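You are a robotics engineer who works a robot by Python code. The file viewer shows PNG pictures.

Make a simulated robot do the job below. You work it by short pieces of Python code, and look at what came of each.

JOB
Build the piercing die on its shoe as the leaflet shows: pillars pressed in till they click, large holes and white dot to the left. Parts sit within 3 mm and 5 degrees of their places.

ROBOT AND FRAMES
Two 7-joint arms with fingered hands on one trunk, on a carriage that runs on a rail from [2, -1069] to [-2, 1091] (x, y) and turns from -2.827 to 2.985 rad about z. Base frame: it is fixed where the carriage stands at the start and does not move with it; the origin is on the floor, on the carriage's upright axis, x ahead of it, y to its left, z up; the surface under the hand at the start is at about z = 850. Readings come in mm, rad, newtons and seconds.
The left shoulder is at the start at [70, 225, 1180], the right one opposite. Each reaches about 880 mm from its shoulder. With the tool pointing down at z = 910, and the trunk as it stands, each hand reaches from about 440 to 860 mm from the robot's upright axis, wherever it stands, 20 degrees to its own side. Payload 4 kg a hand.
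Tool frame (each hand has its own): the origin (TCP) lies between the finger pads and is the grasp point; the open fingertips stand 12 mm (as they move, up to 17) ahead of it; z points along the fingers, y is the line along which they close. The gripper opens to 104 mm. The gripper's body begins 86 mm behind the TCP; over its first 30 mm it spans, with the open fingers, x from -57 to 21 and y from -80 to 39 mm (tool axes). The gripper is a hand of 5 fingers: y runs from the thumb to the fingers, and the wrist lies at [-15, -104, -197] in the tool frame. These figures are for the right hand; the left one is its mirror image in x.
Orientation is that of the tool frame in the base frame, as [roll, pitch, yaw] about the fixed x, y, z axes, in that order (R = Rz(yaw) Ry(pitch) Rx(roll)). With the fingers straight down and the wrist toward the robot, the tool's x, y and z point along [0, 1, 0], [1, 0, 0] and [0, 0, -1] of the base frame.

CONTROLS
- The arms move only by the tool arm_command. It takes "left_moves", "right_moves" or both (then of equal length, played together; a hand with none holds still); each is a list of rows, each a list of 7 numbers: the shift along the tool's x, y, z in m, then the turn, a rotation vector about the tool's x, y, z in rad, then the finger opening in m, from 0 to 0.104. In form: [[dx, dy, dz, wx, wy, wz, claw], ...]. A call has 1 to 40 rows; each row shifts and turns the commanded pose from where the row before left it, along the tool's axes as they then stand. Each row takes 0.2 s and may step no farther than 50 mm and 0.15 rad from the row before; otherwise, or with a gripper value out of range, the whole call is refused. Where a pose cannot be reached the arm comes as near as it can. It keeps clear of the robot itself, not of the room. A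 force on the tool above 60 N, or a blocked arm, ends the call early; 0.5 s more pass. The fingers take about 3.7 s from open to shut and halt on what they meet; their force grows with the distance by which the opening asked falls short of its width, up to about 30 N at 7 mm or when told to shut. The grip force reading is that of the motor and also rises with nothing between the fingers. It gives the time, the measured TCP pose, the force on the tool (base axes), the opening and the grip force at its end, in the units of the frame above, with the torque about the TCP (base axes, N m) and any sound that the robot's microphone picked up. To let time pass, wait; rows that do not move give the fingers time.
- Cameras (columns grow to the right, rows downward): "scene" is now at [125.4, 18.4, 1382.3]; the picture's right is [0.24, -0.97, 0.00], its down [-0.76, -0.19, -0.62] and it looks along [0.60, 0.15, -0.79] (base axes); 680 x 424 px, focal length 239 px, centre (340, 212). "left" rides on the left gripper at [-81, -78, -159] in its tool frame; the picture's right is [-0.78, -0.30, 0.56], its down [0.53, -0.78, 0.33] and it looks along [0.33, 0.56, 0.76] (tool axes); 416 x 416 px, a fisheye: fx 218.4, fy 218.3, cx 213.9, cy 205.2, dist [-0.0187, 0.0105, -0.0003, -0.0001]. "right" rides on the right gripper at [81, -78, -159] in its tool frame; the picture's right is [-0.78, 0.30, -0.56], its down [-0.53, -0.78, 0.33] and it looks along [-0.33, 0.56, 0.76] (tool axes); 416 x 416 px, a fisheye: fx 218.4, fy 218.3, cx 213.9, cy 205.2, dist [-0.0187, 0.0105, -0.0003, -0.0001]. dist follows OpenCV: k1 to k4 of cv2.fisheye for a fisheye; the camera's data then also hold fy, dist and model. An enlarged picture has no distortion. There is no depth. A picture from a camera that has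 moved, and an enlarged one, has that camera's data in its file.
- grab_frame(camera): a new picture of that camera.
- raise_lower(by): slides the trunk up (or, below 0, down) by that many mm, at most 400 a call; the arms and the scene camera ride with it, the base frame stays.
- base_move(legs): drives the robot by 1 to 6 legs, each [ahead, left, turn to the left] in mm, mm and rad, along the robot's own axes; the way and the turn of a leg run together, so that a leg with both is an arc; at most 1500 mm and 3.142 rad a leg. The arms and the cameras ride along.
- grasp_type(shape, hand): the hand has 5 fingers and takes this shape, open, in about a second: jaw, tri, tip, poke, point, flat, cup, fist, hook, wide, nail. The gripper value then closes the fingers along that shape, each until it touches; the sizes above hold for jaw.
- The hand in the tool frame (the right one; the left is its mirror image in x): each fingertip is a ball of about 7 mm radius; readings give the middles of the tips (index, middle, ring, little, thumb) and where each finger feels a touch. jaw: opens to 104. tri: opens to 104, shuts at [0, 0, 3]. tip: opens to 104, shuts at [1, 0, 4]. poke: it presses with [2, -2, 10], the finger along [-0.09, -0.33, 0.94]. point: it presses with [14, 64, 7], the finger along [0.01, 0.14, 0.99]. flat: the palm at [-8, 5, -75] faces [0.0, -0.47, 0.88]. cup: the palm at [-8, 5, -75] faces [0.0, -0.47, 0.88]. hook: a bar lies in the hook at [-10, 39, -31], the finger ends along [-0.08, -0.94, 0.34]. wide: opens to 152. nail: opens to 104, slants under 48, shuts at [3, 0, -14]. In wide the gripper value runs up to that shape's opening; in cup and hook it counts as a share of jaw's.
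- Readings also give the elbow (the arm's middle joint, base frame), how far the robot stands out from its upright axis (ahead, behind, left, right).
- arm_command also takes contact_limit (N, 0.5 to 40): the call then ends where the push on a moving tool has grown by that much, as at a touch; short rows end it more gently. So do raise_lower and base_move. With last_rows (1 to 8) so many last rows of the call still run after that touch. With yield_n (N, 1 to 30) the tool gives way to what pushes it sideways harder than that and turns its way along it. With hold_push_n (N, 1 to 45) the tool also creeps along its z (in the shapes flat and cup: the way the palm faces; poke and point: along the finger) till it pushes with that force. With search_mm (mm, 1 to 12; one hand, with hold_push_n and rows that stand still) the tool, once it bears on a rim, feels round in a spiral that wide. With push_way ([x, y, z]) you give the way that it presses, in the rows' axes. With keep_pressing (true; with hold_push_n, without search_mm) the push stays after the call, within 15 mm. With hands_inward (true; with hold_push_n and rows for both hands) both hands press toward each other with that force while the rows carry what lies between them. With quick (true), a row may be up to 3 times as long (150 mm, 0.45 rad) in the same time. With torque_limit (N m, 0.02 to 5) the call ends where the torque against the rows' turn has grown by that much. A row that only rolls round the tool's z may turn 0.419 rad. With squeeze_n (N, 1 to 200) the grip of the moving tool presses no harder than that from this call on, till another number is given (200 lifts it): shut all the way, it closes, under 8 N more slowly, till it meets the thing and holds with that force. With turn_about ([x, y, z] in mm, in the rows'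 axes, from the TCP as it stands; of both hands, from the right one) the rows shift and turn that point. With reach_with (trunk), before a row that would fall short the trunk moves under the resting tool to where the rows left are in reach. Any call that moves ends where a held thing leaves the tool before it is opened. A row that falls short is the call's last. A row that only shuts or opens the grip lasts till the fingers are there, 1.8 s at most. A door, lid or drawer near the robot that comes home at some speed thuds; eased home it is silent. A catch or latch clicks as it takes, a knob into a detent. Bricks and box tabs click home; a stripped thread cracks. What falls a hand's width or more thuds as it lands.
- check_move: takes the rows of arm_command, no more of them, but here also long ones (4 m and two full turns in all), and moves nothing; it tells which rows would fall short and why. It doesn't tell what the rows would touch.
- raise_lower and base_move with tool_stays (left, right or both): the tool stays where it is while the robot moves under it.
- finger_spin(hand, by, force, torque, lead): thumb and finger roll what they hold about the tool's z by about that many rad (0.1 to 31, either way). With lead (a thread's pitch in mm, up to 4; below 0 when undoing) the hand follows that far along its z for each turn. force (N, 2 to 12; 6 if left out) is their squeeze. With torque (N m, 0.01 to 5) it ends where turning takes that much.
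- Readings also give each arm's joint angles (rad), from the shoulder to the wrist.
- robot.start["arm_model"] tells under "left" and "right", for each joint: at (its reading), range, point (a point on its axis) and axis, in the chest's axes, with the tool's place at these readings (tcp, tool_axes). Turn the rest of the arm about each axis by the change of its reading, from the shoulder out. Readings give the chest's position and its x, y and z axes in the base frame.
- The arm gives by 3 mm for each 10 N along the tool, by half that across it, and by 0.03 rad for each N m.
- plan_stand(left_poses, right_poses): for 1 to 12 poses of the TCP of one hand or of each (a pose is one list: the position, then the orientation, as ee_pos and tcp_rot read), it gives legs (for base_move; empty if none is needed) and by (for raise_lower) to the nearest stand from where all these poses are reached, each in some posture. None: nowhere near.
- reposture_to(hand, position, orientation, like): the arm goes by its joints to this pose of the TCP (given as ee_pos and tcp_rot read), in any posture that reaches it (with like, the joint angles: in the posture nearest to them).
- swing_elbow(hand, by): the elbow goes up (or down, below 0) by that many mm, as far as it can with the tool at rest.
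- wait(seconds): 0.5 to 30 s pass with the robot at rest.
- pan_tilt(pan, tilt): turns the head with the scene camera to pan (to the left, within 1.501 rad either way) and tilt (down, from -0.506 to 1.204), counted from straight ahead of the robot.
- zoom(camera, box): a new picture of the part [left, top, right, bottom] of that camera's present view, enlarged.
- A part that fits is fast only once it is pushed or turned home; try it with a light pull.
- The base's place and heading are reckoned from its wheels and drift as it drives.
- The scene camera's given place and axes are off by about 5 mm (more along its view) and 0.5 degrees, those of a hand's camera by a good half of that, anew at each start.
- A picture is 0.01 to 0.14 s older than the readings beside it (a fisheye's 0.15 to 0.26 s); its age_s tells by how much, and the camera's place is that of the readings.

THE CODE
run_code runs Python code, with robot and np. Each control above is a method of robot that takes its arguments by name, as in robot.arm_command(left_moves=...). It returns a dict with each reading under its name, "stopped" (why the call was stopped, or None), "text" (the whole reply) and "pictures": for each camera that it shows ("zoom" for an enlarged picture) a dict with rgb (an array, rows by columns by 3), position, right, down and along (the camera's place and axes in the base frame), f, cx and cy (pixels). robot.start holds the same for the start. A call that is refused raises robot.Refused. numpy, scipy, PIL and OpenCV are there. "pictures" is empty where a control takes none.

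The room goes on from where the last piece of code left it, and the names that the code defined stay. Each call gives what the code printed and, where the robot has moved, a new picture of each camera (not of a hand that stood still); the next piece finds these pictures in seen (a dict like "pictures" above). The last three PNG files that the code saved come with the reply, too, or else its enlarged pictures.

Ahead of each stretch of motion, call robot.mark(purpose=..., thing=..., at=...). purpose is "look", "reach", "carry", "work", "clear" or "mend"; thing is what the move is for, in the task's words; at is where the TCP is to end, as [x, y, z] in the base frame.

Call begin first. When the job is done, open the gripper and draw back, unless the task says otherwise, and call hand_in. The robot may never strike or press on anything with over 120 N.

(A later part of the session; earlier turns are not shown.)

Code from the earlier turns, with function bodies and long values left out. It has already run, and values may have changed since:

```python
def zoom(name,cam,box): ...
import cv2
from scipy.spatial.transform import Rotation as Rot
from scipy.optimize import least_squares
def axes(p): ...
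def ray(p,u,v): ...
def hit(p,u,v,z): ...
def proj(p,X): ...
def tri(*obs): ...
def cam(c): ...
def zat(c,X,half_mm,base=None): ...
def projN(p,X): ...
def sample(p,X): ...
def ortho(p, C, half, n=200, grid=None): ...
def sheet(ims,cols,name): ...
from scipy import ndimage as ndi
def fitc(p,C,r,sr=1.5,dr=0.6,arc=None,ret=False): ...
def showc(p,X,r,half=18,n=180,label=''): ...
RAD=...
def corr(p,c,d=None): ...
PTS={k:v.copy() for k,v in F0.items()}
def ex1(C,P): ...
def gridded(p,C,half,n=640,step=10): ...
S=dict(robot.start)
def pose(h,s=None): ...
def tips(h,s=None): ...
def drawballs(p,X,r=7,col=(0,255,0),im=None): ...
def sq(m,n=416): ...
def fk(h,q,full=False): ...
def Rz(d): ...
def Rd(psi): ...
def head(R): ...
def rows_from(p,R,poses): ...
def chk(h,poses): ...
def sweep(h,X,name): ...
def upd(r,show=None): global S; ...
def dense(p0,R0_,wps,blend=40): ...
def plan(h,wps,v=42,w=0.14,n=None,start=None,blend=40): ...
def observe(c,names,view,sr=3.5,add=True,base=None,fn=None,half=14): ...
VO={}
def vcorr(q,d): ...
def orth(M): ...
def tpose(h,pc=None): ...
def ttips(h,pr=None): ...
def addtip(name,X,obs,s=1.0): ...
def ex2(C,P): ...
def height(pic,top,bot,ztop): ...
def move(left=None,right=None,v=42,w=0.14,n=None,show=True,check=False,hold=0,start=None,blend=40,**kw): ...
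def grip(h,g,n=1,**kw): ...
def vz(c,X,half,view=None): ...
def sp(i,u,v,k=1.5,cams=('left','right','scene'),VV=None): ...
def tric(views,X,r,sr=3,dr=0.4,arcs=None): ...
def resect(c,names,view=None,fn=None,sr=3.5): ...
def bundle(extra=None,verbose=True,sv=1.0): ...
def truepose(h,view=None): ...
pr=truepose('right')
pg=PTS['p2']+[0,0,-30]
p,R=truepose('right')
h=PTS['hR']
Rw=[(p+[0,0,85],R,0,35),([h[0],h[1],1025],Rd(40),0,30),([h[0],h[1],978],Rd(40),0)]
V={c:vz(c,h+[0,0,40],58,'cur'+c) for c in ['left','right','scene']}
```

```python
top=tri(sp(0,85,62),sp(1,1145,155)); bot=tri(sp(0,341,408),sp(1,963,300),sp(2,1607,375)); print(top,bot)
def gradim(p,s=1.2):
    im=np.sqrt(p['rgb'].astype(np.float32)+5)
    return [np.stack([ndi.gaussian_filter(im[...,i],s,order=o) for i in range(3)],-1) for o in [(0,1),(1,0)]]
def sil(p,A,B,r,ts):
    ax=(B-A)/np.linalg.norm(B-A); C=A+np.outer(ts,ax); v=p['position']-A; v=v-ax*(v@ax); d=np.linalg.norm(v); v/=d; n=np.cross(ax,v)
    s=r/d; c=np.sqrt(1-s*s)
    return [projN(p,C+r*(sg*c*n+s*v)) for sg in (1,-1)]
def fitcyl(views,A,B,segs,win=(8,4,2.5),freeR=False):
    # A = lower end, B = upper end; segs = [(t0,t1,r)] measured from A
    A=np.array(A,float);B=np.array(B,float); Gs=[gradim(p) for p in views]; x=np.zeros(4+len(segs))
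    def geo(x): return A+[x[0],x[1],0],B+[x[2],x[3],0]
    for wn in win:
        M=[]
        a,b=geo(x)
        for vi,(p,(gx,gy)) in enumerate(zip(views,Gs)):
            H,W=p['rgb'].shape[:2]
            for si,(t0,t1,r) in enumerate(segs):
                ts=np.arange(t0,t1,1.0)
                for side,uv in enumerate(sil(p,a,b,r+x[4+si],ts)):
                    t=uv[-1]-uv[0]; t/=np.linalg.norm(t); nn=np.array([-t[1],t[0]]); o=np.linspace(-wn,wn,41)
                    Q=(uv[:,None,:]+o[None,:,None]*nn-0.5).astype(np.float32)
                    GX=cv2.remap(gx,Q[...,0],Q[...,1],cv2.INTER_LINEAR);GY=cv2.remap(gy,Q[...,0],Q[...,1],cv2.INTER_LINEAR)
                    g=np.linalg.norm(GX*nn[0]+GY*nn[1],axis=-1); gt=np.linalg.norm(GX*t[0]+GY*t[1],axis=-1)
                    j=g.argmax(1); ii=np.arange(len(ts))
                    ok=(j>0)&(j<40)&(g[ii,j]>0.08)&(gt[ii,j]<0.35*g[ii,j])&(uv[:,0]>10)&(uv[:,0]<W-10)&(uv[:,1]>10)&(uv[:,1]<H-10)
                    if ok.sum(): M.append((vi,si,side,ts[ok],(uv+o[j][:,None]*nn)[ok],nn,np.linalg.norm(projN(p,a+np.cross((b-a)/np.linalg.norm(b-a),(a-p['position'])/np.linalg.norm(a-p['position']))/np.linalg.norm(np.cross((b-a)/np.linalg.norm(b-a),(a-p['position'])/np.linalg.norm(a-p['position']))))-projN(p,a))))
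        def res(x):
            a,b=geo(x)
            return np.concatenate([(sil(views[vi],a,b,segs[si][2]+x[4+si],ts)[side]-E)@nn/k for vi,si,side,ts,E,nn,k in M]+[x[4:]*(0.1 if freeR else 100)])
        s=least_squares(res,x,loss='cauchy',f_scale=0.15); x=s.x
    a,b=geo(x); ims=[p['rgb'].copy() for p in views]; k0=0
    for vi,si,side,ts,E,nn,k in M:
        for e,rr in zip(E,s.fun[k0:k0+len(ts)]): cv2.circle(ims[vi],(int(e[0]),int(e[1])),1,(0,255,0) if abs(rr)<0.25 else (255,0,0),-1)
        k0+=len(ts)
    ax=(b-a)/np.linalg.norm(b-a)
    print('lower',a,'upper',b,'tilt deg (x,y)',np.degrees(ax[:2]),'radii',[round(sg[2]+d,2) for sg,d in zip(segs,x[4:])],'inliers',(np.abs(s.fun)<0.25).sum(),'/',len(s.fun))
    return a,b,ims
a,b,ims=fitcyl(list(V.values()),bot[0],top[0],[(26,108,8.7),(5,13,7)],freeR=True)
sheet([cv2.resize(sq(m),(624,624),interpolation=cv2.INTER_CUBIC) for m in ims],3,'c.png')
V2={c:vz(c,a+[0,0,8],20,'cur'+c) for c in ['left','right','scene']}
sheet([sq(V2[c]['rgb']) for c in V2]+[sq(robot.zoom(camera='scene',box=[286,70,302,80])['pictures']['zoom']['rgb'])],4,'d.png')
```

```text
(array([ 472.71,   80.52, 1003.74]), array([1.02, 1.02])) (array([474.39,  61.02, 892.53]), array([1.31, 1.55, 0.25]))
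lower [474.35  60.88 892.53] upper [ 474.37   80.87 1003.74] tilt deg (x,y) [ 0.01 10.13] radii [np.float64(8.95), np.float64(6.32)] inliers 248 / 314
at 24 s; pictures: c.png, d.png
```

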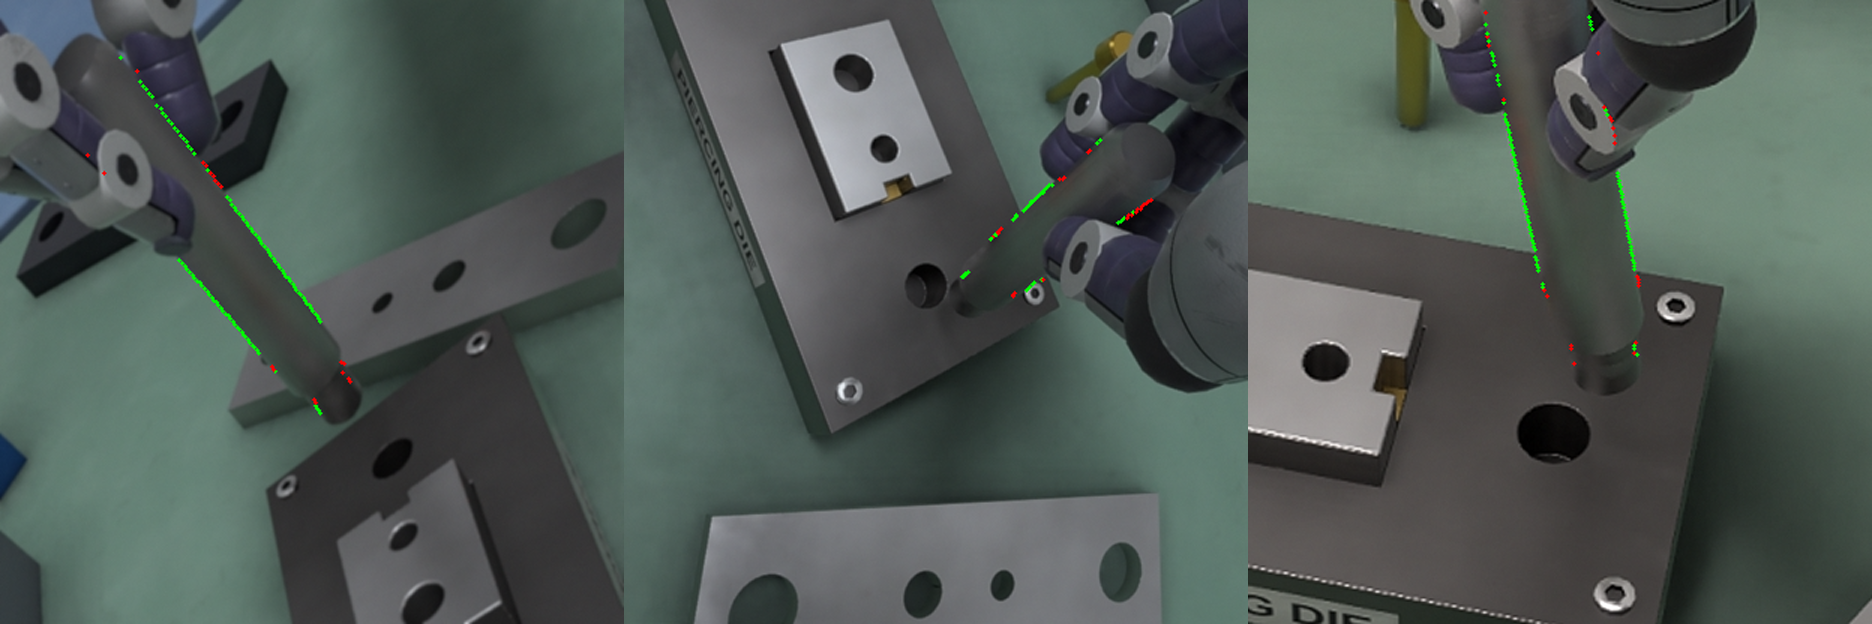

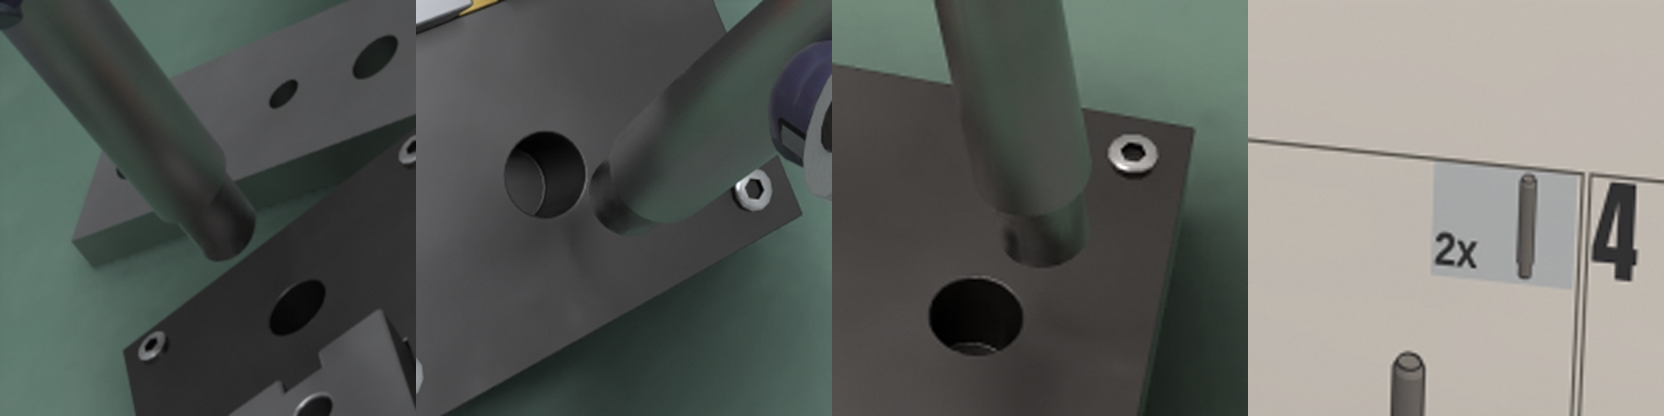

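```python
def upright(pr,a,b,dest):
    ax=(b-a)/np.linalg.norm(b-a); w=np.cross(ax,[0,0,1.]); Rc=Rot.from_rotvec(w/np.linalg.norm(w)*np.arcsin(np.linalg.norm(w))).as_matrix()
    return np.array(dest)+Rc@(pr[0]-a),Rc@pr[1]
pr=truepose('right'); aT=pr[1].T@(a-pr[0]); bT=pr[1].T@(b-pr[0]); print(aT,bT)
p2,R2=upright(pr,a,b,[h[0],h[1],882.5])
robot.mark(purpose='carry',thing='pillar',at=(p2+[0,0,-20]).tolist())
r=move(right=[(p2,R2,0)],v=8,w=0.05,start={'right':pr},hold=2)
def allviews(X,half,L=('sFL','sFR','sBR','sBL','hL','pS'),R=('sFL','sFR','sBL','hL','red1'),Sn=('sFL','sFR','sBL','stA')):
    out={}
    for c,n in (('left',L),('right',R),('scene',Sn)):
        if n: resect(c,n,sr=4.5); out[c]=vz(c,X,half,'cur'+c)
    return out
V=allviews(h+[0,0,40],58)
pr=truepose('right'); print('true',pr[0],'aim',p2)
a,b,ims=fitcyl(list(V.values()),pr[0]+pr[1]@aT,pr[0]+pr[1]@bT,[(20,106,9)])
print('off hole',a-h, 'in tool',pr[1].T@(a-pr[0]),pr[1].T@(b-pr[0]))
sheet([cv2.resize(sq(m),(624,624),interpolation=cv2.INTER_CUBIC) for m in ims],3,'c.png')
```

```text
[-9.06 -1.93 87.44] [  6.2   10.84 -23.79]
time_s: 26.3
right_ee_pos: [466.8, 64.5, 969.3]
right_tcp_rot: [3.025, -0.141, 2.278]
right_ft_force: [0.5, 0.0, -1.5]
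right_mean force: [-0.34, -0.1, -1.78]
right_wrist_torque: [0.03, -0.02, -0.02]
right_grip_width: 2.0
right_gripper_force: 29.8
right_shape: tri
right_fingertips: [[11.7, 15.5, 6.2], [-10.7, -1.2, -1.4], [-24.7, -5.0, -65.1], [-37.0, -6.2, -71.2], [0.7, -6.6, 0.8]]
right_touch: [[8.8, 13.5, 4.5], [-5.2, 4.0, 0.6], -, -, [2.6, -2.5, 1.7]]
right_joint angles: [0.941, 0.353, -1.009, 2.066, 0.745, -1.412, 0.703]
right_elbow: [337.4, -327.6, 999.1]
right joints allow a turn about the tool's z of: [2.094, -3.665]
chest position: [0.4, -0.4, 1181.6]
right rows 7 at [467.13  64.91 968.92] off aim [ 1.23  2.06 -1.09] [0.42 0.05 0.19] stopped None
left sFL [-0.69 -1.44]; left sFR [-0.81 -1.69]; left sBR [-0.79 -1.42]; left sBL [-0.69 -1.43]; left hL [-0.71 -1.57]; left pS [-0.83 -1.35]; 
left view offset [ 0.3   1.32 -0.09] [ 0.02 -0.08  0.04] res [0.03 0.04 0.05 0.02 0.08 0.03]
right sFL [1.26 0.66]; right sFR [1.26 0.43]; right sBL [1.35 0.77]; right hL [1.29 0.73]; right red1 [1.22 0.54]; 
right view offset [-0.9  -0.25 -0.14] [-0.04  0.07 -0.03] res [0.03 0.02 0.03 0.05 0.05]
scene sFL [0.02 0.  ]; scene sFR [-0.09 -0.04]; scene sBL [-0.06 -0.02]; scene stA [ 0.   -0.02]; 
scene view offset [-0.07  0.09 -0.04] [-0.01 -0.01 -0.  ] res [0.04 0.05 0.02 0.03]
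true [466.05  64.51 968.64] aim [465.89  62.85 970.01]
lower [469.22  72.75 881.17] upper [470.31  71.34 994.16] tilt deg (x,y) [ 0.55 -0.71] radii [np.float64(8.93)] inliers 279 / 333
off hole [-1.01  2.55  6.02] in tool [-8.21 -2.47 87.5 ] [  6.    10.54 -23.85]
at 26 s; pictures: scene, right, c.png
```

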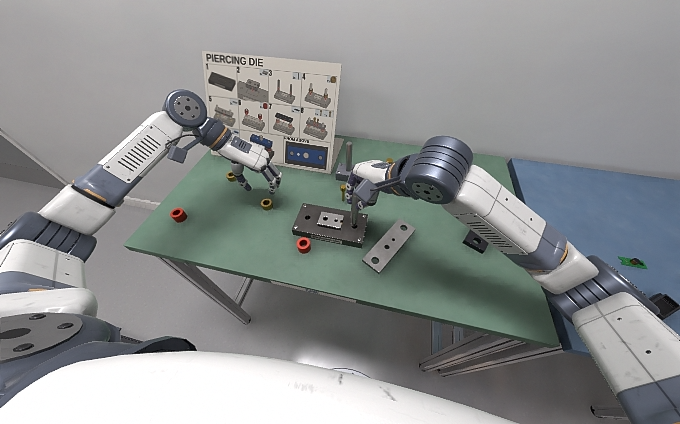

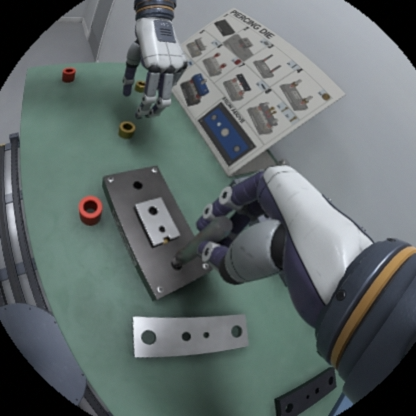

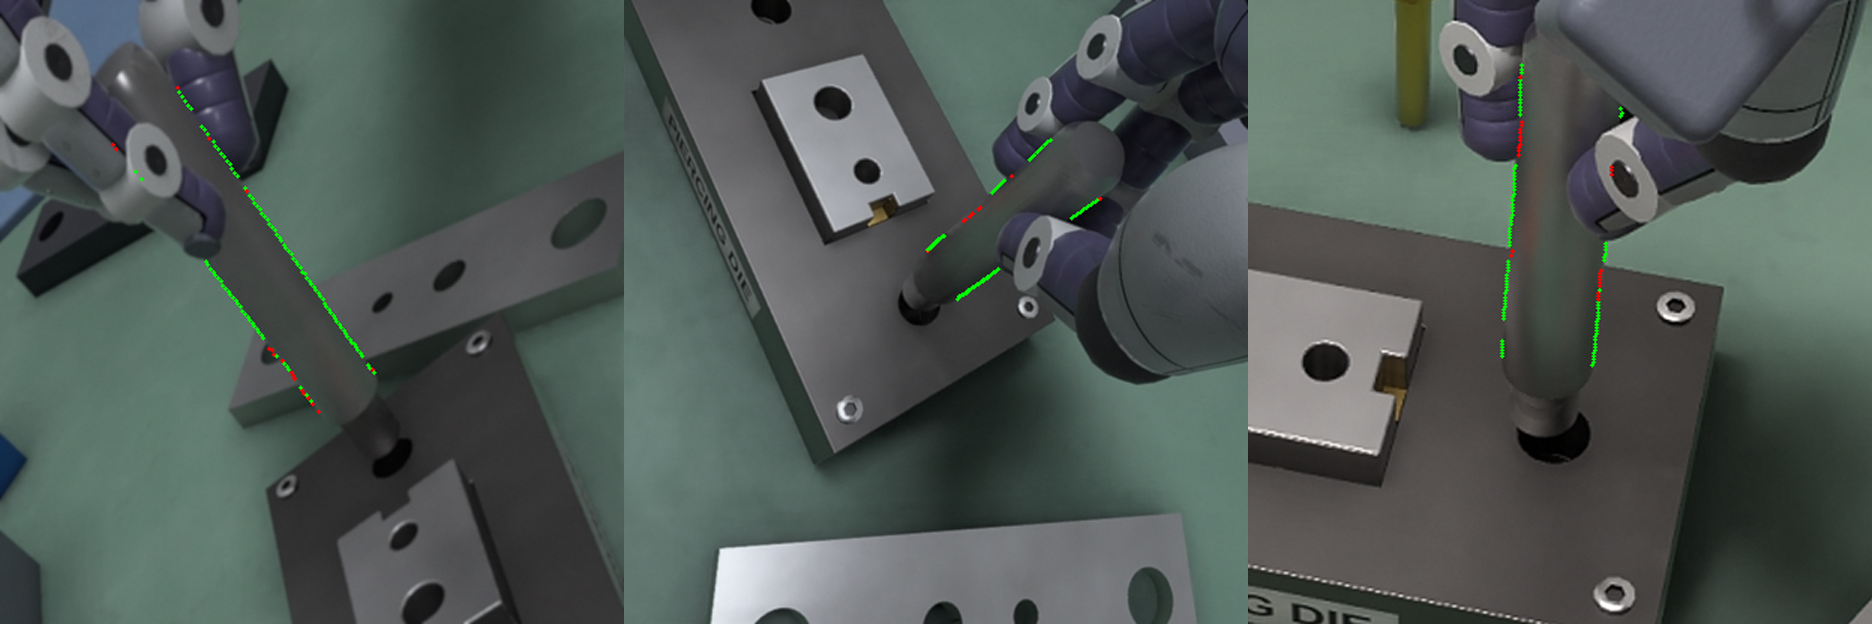

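```python
aT=pr[1].T@(a-pr[0]); bT=pr[1].T@(b-pr[0])
p2,R2=upright(pr,a,b,[h[0],h[1],879.5])
robot.mark(purpose='carry',thing='pillar',at=(p2+[0,0,-20]).tolist())
r=move(right=[(p2,R2,0,1),(p2+[0,0,-22],R2,0)],v=3,w=0.02,start={'right':pr},contact_limit=6)
r=upd(robot.wait(seconds=0.5))
V=allviews(h+[0,0,40],58)
pr=truepose('right'); print('true',pr[0],'aim',p2)
a,b,ims=fitcyl(list(V.values()),pr[0]+pr[1]@aT,pr[0]+pr[1]@bT,[(20,106,9)])
print('off hole',a-h, 'in tool',pr[1].T@(a-pr[0]),pr[1].T@(b-pr[0]))
sheet([cv2.resize(sq(m),(624,624),interpolation=cv2.INTER_CUBIC) for m in ims],3,'c.png')
```

```text
time_s: 28.7
right_ee_pos: [467.5, 61.6, 946.7]
right_tcp_rot: [3.025, -0.125, 2.278]
right_ft_force: [-0.8, 0.2, -1.8]
right_wrist_torque: [-0.01, -0.02, 0.01]
right_grip_width: 1.9
right_gripper_force: 30.0
right_shape: tri
right_fingertips: [[11.7, 15.5, 6.2], [-10.7, -1.2, -1.4], [-24.7, -5.0, -65.1], [-37.0, -6.2, -71.2], [0.7, -6.6, 0.8]]
right_touch: [[9.0, 13.4, 4.8], [-4.8, 4.8, 1.5], -, -, [1.6, -2.3, 1.9]]
right_joint angles: [0.902, 0.368, -1.037, 2.061, 0.698, -1.372, 0.689]
right_elbow: [333.5, -329.2, 988.2]
right joints allow a turn about the tool's z of: [0.873, -3.665]
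chest position: [0.4, -0.2, 1181.6]
right rows 11 at [467.69  61.1  945.67] off aim [ 1.48 -1.94  0.64] [ 0.08  0.   -0.06] stopped None
left sFL [-0.69 -1.2 ]; left sFR [-0.81 -1.37]; left sBR [-0.82 -1.11]; left sBL [-0.77 -1.16]; left hL [-0.75 -1.29]; left pS [-0.92 -0.99]; 
left view offset [0.29 1.15 0.05] [ 0.02 -0.09  0.03] res [0.03 0.04 0.04 0.01 0.07 0.03]
right sFL [ 0.51 -1.14]; right sFR [ 0.36 -0.88]; right sBL [ 0.3 -1.2]; right hL [ 0.43 -1.05]; right red1 [ 0.58 -1.03]; 
right view offset [-0.51  0.67  0.32] [ 0.03 -0.    0.04] res [0.03 0.04 0.05 0.05 0.05]
scene sFL [0.04 0.  ]; scene sFR [-0.09  0.  ]; scene sBL [-0.04  0.02]; scene stA [0.02 0.  ]; 
scene view offset [-0.07  0.12  0.02] [-0.01 -0.01 -0.  ] res [0.04 0.06 0.03 0.04]
true [467.12  61.99 945.96] aim [466.21  63.04 967.03]
lower [470.1   70.27 858.44] upper [471.41  68.93 971.44] tilt deg (x,y) [ 0.67 -0.68] radii [np.float64(9.0)] inliers 206 / 307
off hole [ -0.13   0.07 -16.71] in tool [-6.82 -2.63 87.66] [  5.7   10.63 -23.88]
at 29 s; pictures: scene, right, c.png
```

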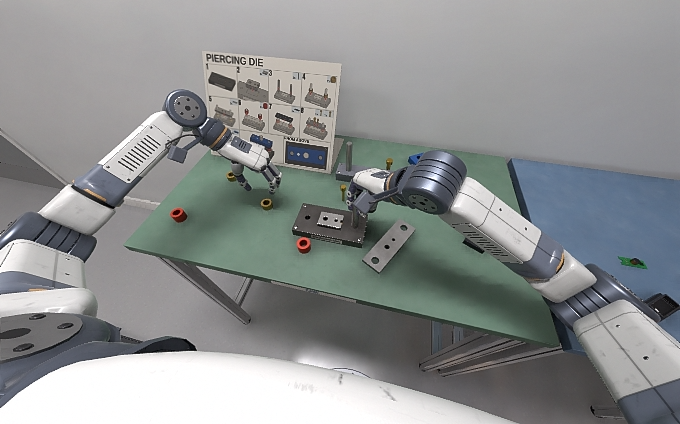

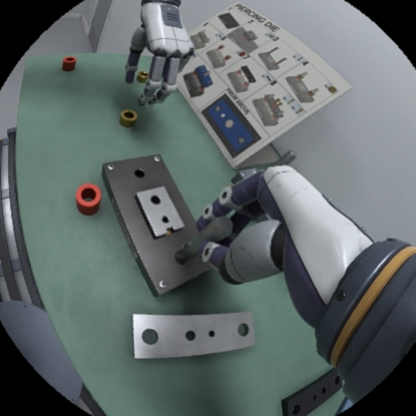

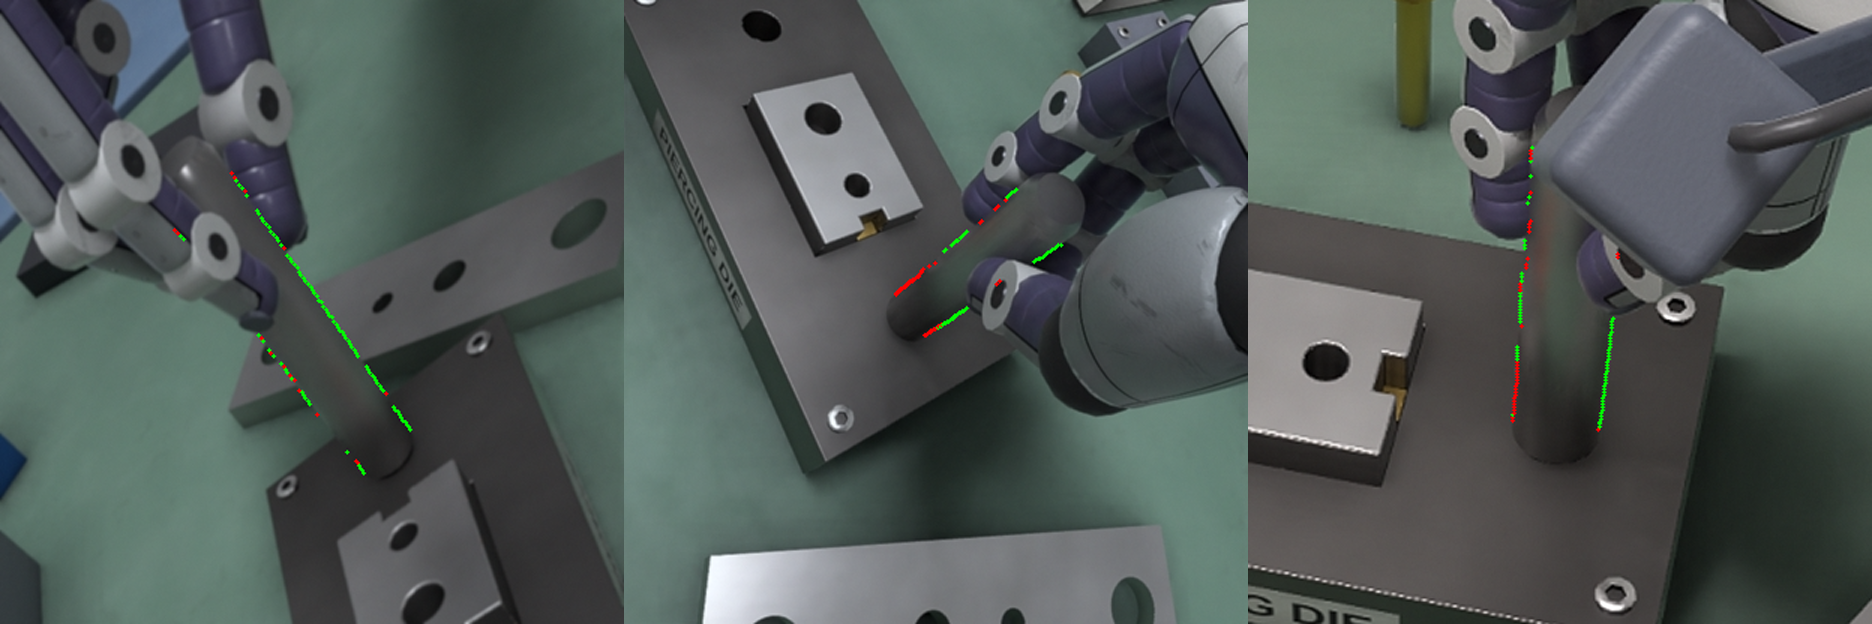

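```python
p3=pr[0]+[-0.6,0.7,0]
robot.mark(purpose='work',thing='pillar',at=(p3+[0,0,-3]).tolist())
r=move(right=[(p3+[0,0,-1.5],pr[1],0,1),(p3+[0,0,-12],pr[1],0)],v=2,start={'right':pr},contact_limit=28,hold=2)
```

```text
time_s: 31.6
right_ee_pos: [467.0, 62.1, 944.1]
right_tcp_rot: [3.012, -0.123, 2.278]
right_ft_force: [-0.2, -0.9, 16.1]
right_mean force: [0.74, -1.61, 15.04]
right_wrist_torque: [0.06, -0.02, -0.03]
right_grip_width: 2.0
right_gripper_force: 30.1
right_shape: tri
right_fingertips: [[11.7, 15.5, 6.2], [-10.7, -1.2, -1.4], [-24.7, -5.0, -65.1], [-37.0, -6.2, -71.2], [0.4, -7.2, 1.3]]
right_touch: [[8.6, 12.7, 4.8], [-4.6, 3.7, 1.6], -, -, [1.3, -2.3, 2.6]]
right_joint angles: [0.892, 0.37, -1.042, 2.061, 0.679, -1.36, 0.689]
right_elbow: [327.0, -333.4, 984.0]
right joints allow a turn about the tool's z of: [2.094, -3.665]
chest position: [-0.8, -0.4, 1183.1]
heard: snap
right rows 9 at [467.68  62.89 943.08] off aim [1.16 0.2  9.12] [ 0.16 -0.7  -0.13] stopped None
at 32 s; pictures: scene
```

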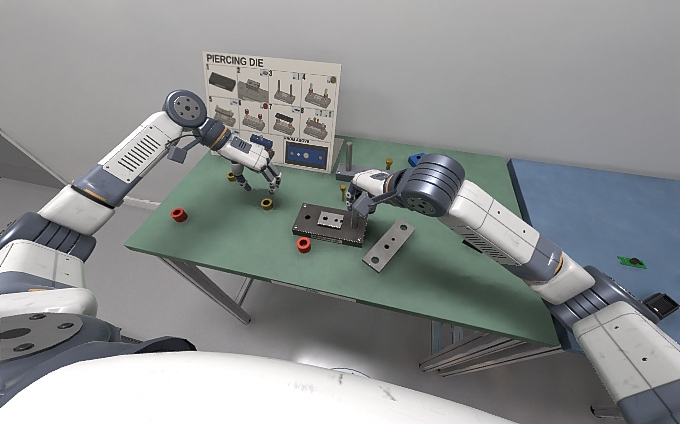

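```python
p,R=tpose('right')
robot.mark(purpose='work',thing='pillar',at=(p+[0,0,1]).tolist())
r=move(right=[(p+[0,0,12.5],R,0)],v=3,contact_limit=24,hold=2)
V=allviews(h+[0,0,45],58)
a,b,ims=fitcyl(list(V.values()),h+[0,0,-18],h+[0,0,95],[(20,106,9)])
sheet([cv2.resize(sq(m),(624,624),interpolation=cv2.INTER_CUBIC) for m in ims],3,'c.png')
```

```text
time_s: 33.6
right_ee_pos: [467.4, 61.9, 944.6]
right_tcp_rot: [3.031, -0.123, 2.274]
right_ft_force: [-1.8, -0.6, -7.0]
right_mean force: [-0.87, -0.16, -7.17]
right_wrist_torque: [0.01, 0.04, -0.05]
right_grip_width: 1.9
right_gripper_force: 30.2
right_shape: tri
right_fingertips: [[11.7, 15.5, 6.2], [-10.0, -1.0, -0.2], [-24.7, -5.0, -65.1], [-37.0, -6.2, -71.2], [0.4, -7.2, 1.3]]
right_touch: [[8.9, 12.5, 4.9], [-5.9, 4.2, 1.4], -, -, [1.1, -1.9, 0.9]]
right_joint angles: [0.901, 0.363, -1.04, 2.059, 0.693, -1.379, 0.691]
right_elbow: [331.0, -331.4, 987.6]
right joints allow a turn about the tool's z of: [0.873, -3.665]
chest position: [1.0, 0.2, 1180.7]
right rows 7 at [467.27  63.65 944.26] off aim [ -0.42   0.76 -11.32] [-0.53  0.69  0.05] stopped None
left sFL [ 0.54 -0.49]; left sFR [ 0.6  -1.65]; left sBR [ 1.11 -1.67]; left sBL [ 0.94 -0.56]; left hL [ 0.73 -0.73]; left pS [ 1.61 -1.57]; 
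left view offset [-0.09 -0.55 -0.92] [ 0.05  0.06 -0.02] res [0.04 0.03 0.04 0.02 0.05 0.03]
right sFL [1.31 0.92]; right sFR [1.26 0.88]; right sBL [1.41 1.07]; right hL [1.39 1.07]; right red1 [1.33 0.88]; 
right view offset [-0.96 -0.67  0.14] [-0.05  0.08 -0.01] res [0.04 0.03 0.02 0.07 0.05]
scene sFL [0.13 0.  ]; scene sFR [-0.02 -0.04]; scene sBL [ 0.04 -0.02]; scene stA [ 0.09 -0.02]; 
scene view offset [-0.13  0.11 -0.02] [-0.01 -0.01  0.  ] res [0.05 0.06 0.03 0.04]
lower [470.05  70.39 857.15] upper [470.4   70.04 970.15] tilt deg (x,y) [ 0.18 -0.18] radii [np.float64(9.0)] inliers 201 / 303
at 34 s; pictures: scene, c.png
```

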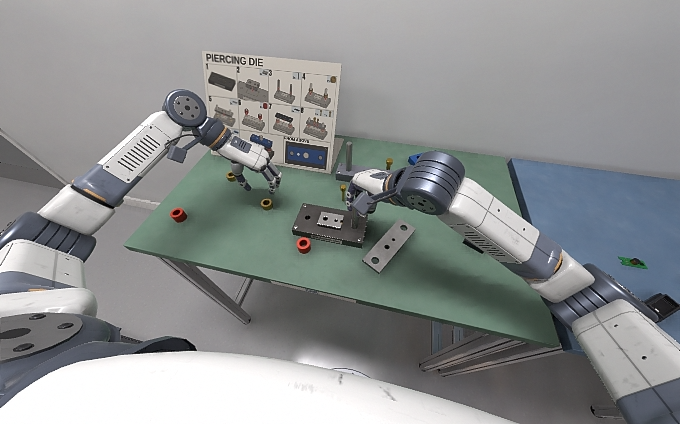

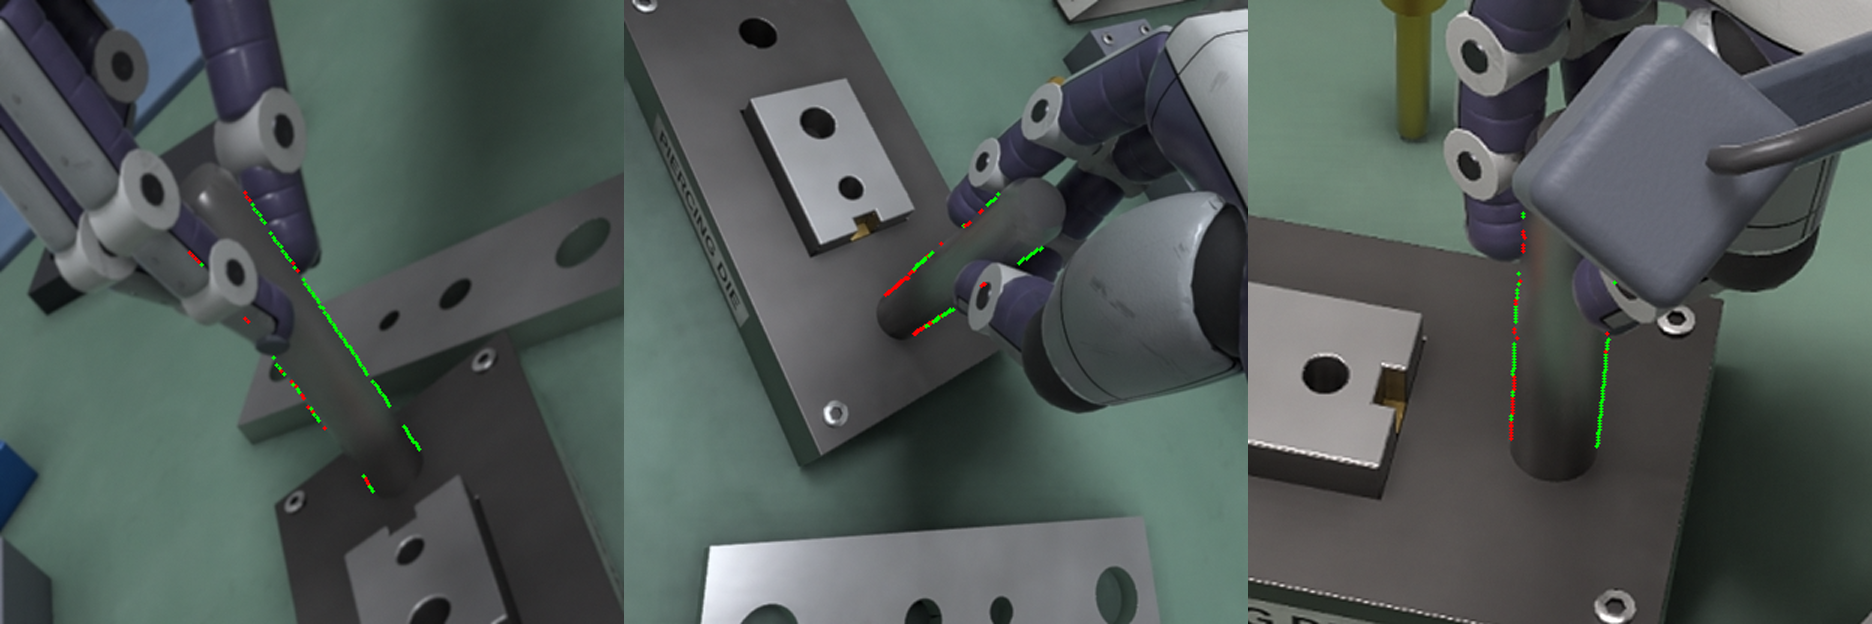

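```python
robot.mark(purpose='clear',thing='pillar',at=[467,63,1010])
r=grip('right',40)
p,R=tpose('right'); pg=PTS['p1']+[0,0,-26]
robot.mark(purpose='reach',thing='second pillar',at=pg.tolist())
assert S['right_grip_width']>36
Rw=[(p+[0,0,75],R,40,30),(pg+[0,0,75],Rd(40),38,28),(pg,Rd(40),38)]
r=move(right=Rw,v=36,hold=2)
resect('right',['rFR','rBR','pS','dot','sBL','sBR'],fn='b.png')
pr=truepose('right'); e=pr[1].T@(PTS['p1']-pr[0]); print(pr[0],'pillar in tool',e)
resect('left',['sFL','sBR','sBL','hL','pS','red1']); resect('scene',['sFL','sFR','sBL','stA'])
V={c:vz(c,h+[0,0,95],22,'cur'+c) for c in ['left','scene']}
t=tric(list(V.values()),h+[0,0,95],7); print(t); PTS['tR']=t[0]; RAD['tR']=7
sheet([showc(v,t[0],7) for v in V.values()],2,'a.png')
```

```text
time_s: 36.0
right_ee_pos: [467.4, 62.1, 944.6]
right_tcp_rot: [3.028, -0.121, 2.278]
right_ft_force: [0.2, -0.3, -0.7]
right_mean force: [-0.05, -0.41, -0.61]
right_wrist_torque: [0.03, 0.02, 0.03]
right_grip_width: 41.6
right_gripper_force: 0.0
right_shape: tri
right_fingertips: [[9.7, 27.1, 4.1], [-8.7, 27.6, 3.6], [-25.0, -5.9, -56.5], [-37.0, -9.1, -62.8], [-0.3, -28.0, 2.3]]
right_joint angles: [0.899, 0.365, -1.04, 2.059, 0.691, -1.375, 0.689]
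right_elbow: [331.0, -331.4, 987.6]
right joints allow a turn about the tool's z of: [0.873, -3.665]
chest position: [0.5, 0.3, 1180.8]
at [466.61  63.71 944.43] 39.68
time_s: 39.2
right_ee_pos: [670.9, 127.7, 949.3]
right_tcp_rot: [3.139, 0.004, 2.264]
right_ft_force: [-1.1, -0.1, 0.2]
right_mean force: [0.15, -0.09, -0.11]
right_wrist_torque: [-0.04, -0.02, 0.03]
right_grip_width: 37.4
right_gripper_force: 0.0
right_shape: tri
right_fingertips: [[9.2, 25.8, 4.4], [-8.8, 25.1, 3.8], [-25.2, -7.6, -54.8], [-36.1, -8.4, -62.3], [0.6, -26.7, 2.9]]
right_joint angles: [1.295, -0.028, -1.169, 1.014, 0.946, -1.126, 0.271]
right_elbow: [395.5, -195.7, 1098.9]
right joints allow a turn about the tool's z of: [1.222, -0.698]
chest position: [-1.1, 0.1, 1183.0]
right rows 13 at [670.48 127.95 950.01] off aim [0.4  0.13 1.5 ] [ 0.05 -0.32 -0.19] stopped None
right rFR [0.82 1.22]; right rBR [0.82 1.24]; right pS [0.7  0.89]; right dot [0.8  1.56]; right sBL [0.76 0.78]; right sBR [1.05 0.91]; 
right view offset [-0.57 -0.56  0.22] [-0.07  0.06 -0.06] res [0.04 0.02 0.08 0.04 0.02 0.09]
[669.75 127.07 950.13] pillar in tool [  0.29   0.82 -24.37]
left sFL [-0.42  0.26]; left sBR [-0.55  0.5 ]; left sBL [-0.65  0.23]; left hL [-0.55  0.13]; left pS [-0.72  0.32]; left red1 [-0.36  0.09]; 
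left view offset [0.4  0.15 0.43] [ 0.01 -0.01 -0.01] res [0.1  0.04 0.06 0.05 0.07 0.07]
scene sFL [0.04 0.06]; scene sFR [-0.02  0.02]; scene sBL [-0.06  0.04]; scene stA [0.02 0.02]; 
scene view offset [-0.11  0.04 -0.1 ] [-0.   -0.01 -0.01] res [0.04 0.02 0.04 0.01]
(array([470.23,  70.18, 971.62]), array([0.05, 0.05]), np.float64(7.0))
at 39 s; pictures: scene, right, b.png, a.png
```

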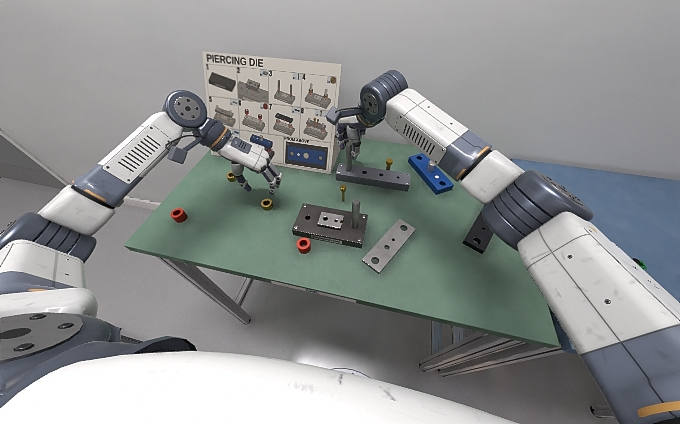

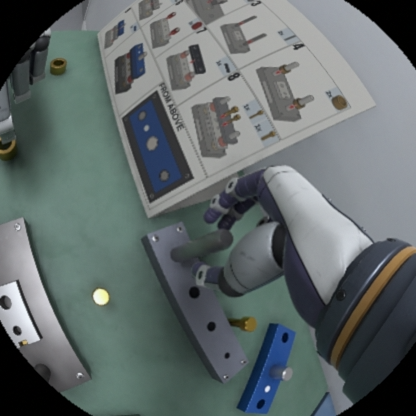

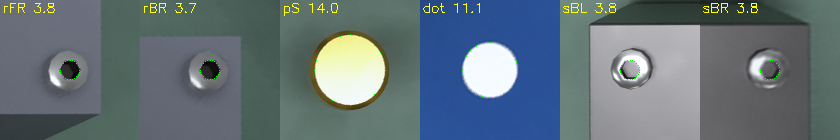

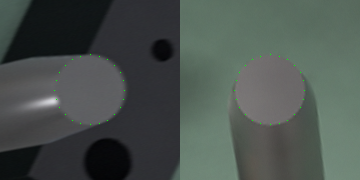

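```python
r=grip('right',0,squeeze_n=15)
if S['right_gripper_force']<12: r=grip('right',0)
assert S['right_gripper_force']>10
h=PTS['hL']; p,R=pr
Rw=[(p+[0,0,80],R,0,35),([h[0],h[1],1022],Rd(40),0,30),([h[0],h[1],971],Rd(40),0)]
robot.mark(purpose='carry',thing='second pillar',at=[h[0],h[1],948])
r=move(right=Rw,v=30,start={'right':(p,R)},hold=2)
V=allviews(h+[0,0,45],58,L=('sFL','sBR','sBL','red1','pS'),R=('sFL','sFR','sBR','red1','tR','red2'),Sn=('red2','br2','dot','rFR'))
pr=truepose('right'); print('true',pr[0])
sheet([cv2.resize(sq(V[c]['rgb']),(624,624),interpolation=cv2.INTER_CUBIC) for c in V],3,'c.png')
```

```text
time_s: 41.2
right_ee_pos: [670.8, 127.7, 949.0]
right_tcp_rot: [3.139, 0.004, 2.262]
right_ft_force: [0.1, 0.2, -0.7]
right_mean force: [0.12, 0.07, 0.26]
right_wrist_torque: [0.04, 0.0, 0.05]
right_grip_width: 10.1
right_gripper_force: 12.1
right_shape: tri
right_fingertips: [[10.2, 11.4, 3.7], [-9.0, 10.3, 2.9], [-24.9, -6.9, -60.1], [-36.1, -6.7, -66.6], [-0.2, -14.2, 3.8]]
right_touch: [[7.4, 8.4, 4.2], [-6.3, 7.4, 3.4], -, -, [0.8, -8.2, 3.1]]
right_joint angles: [1.295, -0.028, -1.169, 1.014, 0.944, -1.126, 0.272]
right_elbow: [395.5, -195.7, 1098.9]
right joints allow a turn about the tool's z of: [1.222, -0.698]
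chest position: [-0.9, 0.1, 1183.0]
at [670.41 127.96 949.65] 39.8
time_s: 44.5
right_ee_pos: [469.5, 192.2, 972.1]
right_tcp_rot: [-3.141, 0.0, 2.273]
right_ft_force: [0.6, -0.3, -1.7]
right_mean force: [0.11, -0.2, -2.17]
right_wrist_torque: [0.01, 0.01, -0.04]
right_grip_width: 7.8
right_gripper_force: 15.0
right_shape: tri
right_fingertips: [[10.2, 11.4, 3.7], [-9.4, 8.9, 4.6], [-24.6, -5.0, -64.7], [-37.2, -4.6, -69.9], [0.4, -13.6, 3.7]]
right_touch: [[7.4, 8.1, 4.6], [-5.7, 6.4, 3.9], -, -, [-0.3, -7.8, 3.5]]
right_joint angles: [1.363, -0.01, -1.405, 1.669, 0.859, -1.37, 0.948]
right_elbow: [403.5, -201.9, 1116.4]
right joints allow a turn about the tool's z of: [1.222, -1.92]
chest position: [0.0, 0.5, 1182.6]
right rows 14 at [469.35 193.31 971.85] off aim [-0.53 -0.89  0.85] [-0.09  0.09  0.24] stopped None
left sFL [-0.09  0.28]; left sBR [-2.34 -2.96]; left sBL [-0.36  0.24]; left red1 [0.   0.15]; left pS [-0.62  0.67]; 
left view offset [-2.88 -2.35  1.42] [ 0.5  -0.41  0.46] res [0.08 1.78 0.04 0.32 0.64]
right sFL [0.68 0.21]; right sFR [0.73 0.51]; right sBR [0.6  0.56]; right red1 [0.75 0.21]; right tR [0.49 0.71]; right red2 [ 0.45 -0.26]; 
right view offset [-0.75 -0.07  0.49] [-0.02  0.01 -0.04] res [0.04 0.03 0.02 0.03 0.06 0.02]
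scene red2 [-0.04 -0.02]; scene br2 [-0.28  0.07]; scene dot [-4.86  3.29]; scene rFR [-1.82  4.65]; 
scene view offset [-0.38 -2.98  3.83] [-0.08  0.04  0.13] res [0.32 0.4  0.84 1.97]
true [468.57 193.1  972.32]
at 45 s; pictures: scene, right, c.png
```

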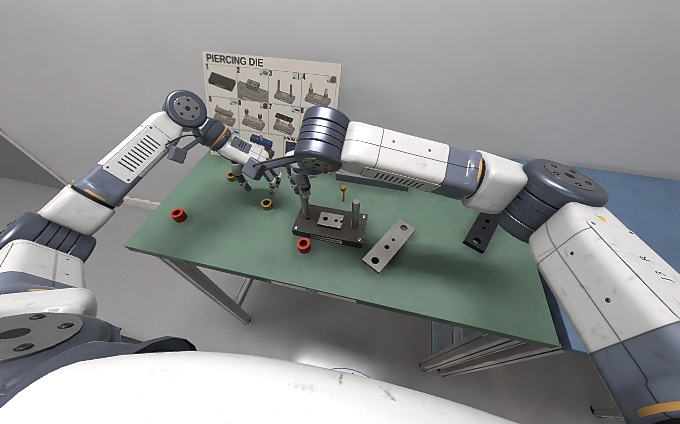

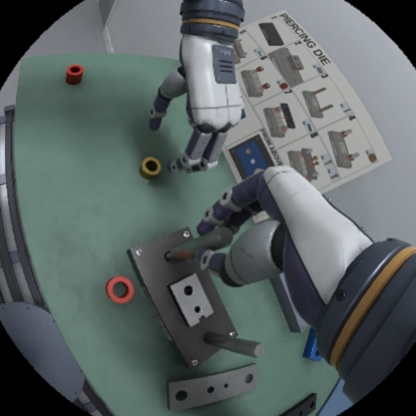

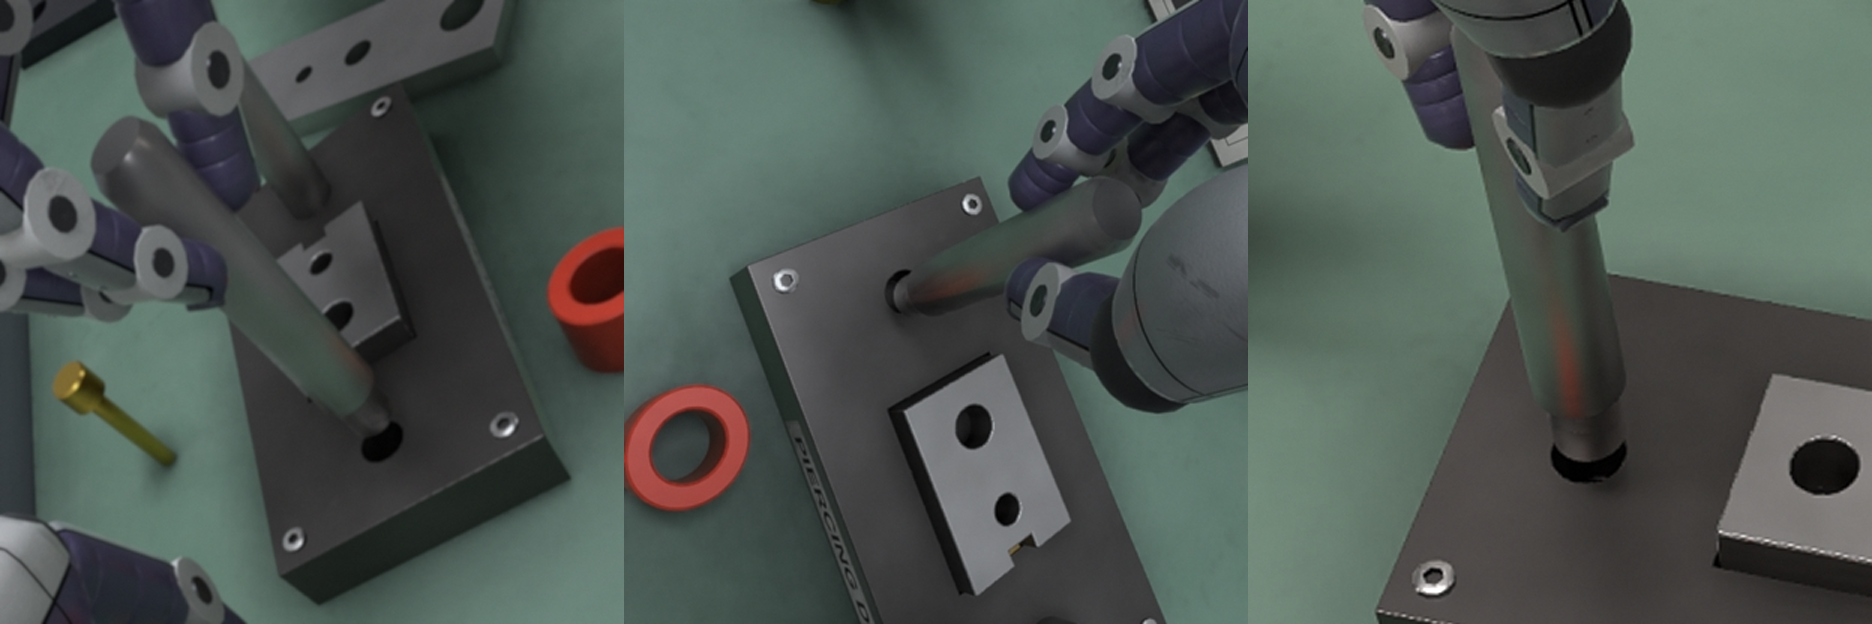

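```python
import itertools
def resect(c,names,view=None,fn=None,sr=3.5):
    ob=observe(c,names,view or 'tmp',add=False,fn=fn,sr=sr)
    RY=[ray(corr(o['p'],c),*o['uv']) for o in ob]; O=np.array([r[0] for r in RY]); D=np.array([r[1] for r in RY]); P=np.array([PTS[o['name']] for o in ob])
    pr_=np.array([1.5,1.5,1.5,.002,.002,.002])*(0.2 if c=='scene' else 1)
    def fit(I):
        I=list(I)
        def res(d): return np.concatenate([(np.cross(Rot.from_rotvec(d[3:]).apply(D[I]),P[I]-O[I]-d[:3])/0.12).ravel(),d/pr_])
        return least_squares(res,np.zeros(6),x_scale=pr_)
    n=len(ob); best=None
    for k in range(n,max(1,n-4),-1):
        for I in itertools.combinations(range(n),k):
            s=fit(I); sc=s.cost+4*(n-k)
            if best is None or sc<best[0]: best=(sc,I,s)
    sc,I,s=best
    VO['cur'+c]=s.x; print(c,'view offset',s.x[:3],np.degrees(s.x[3:]),'res',np.linalg.norm(s.fun[:-6].reshape(-1,3),axis=1)*0.12,'dropped',[ob[i]['name'] for i in range(n) if i not in I])
    return [ob[i] for i in I]
KW=dict(L=('sFL','sFR','sBL','red1','pS'),R=('sFL','sFR','sBR','red1','tR'),Sn=('sFL','sFR','sBR','red2'))
V=allviews(h+[0,0,45],58,**KW)
pr=truepose('right')
a,b,ims=fitcyl(list(V.values()),pr[0]+[0,0,-89],pr[0]+[0,0,24],[(20,106,9)],win=(12,6,3,2.5))
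print('off hole',a-h, 'in tool',pr[1].T@(a-pr[0]),pr[1].T@(b-pr[0]))
sheet([cv2.resize(sq(m),(624,624),interpolation=cv2.INTER_CUBIC) for m in ims],3,'c.png')
```

```text
left sFL [-0.09  0.3 ]; left sFR [-0.09  0.68]; left sBL [-0.36  0.26]; left red1 [0.   0.15]; left pS [-0.62  0.67]; 
left view offset [-0.05  0.29  0.61] [ 0.   -0.03 -0.01] res [0.08 0.02 0.02 0.08 0.03] dropped []
right sFL [0.68 0.21]; right sFR [0.73 0.51]; right sBR [0.6  0.56]; right red1 [0.75 0.21]; right tR [0.49 0.71]; 
right view offset [-0.8  -0.2   0.56] [ 0.01  0.01 -0.03] res [0.03 0.02 0.01 0.03 0.03] dropped []
scene sFL [-0.02 -0.02]; scene sFR [-0.06  0.  ]; scene sBR [-0.09 -0.02]; scene red2 [-0.04 -0.02]; 
scene view offset [0.02 0.01 0.02] [-0. -0.  0.] res [0.03 0.01 0.02 0.01] dropped []
lower [467.53 192.18 883.39] upper [470.37 195.56 996.39] tilt deg (x,y) [1.44 1.71] radii [np.float64(9.0)] inliers 272 / 357
off hole [-2.35 -2.02  8.21] in tool [-0.04 -1.14 89.  ] [  0.71   2.96 -24.01]
at 45 s; pictures: c.png
```

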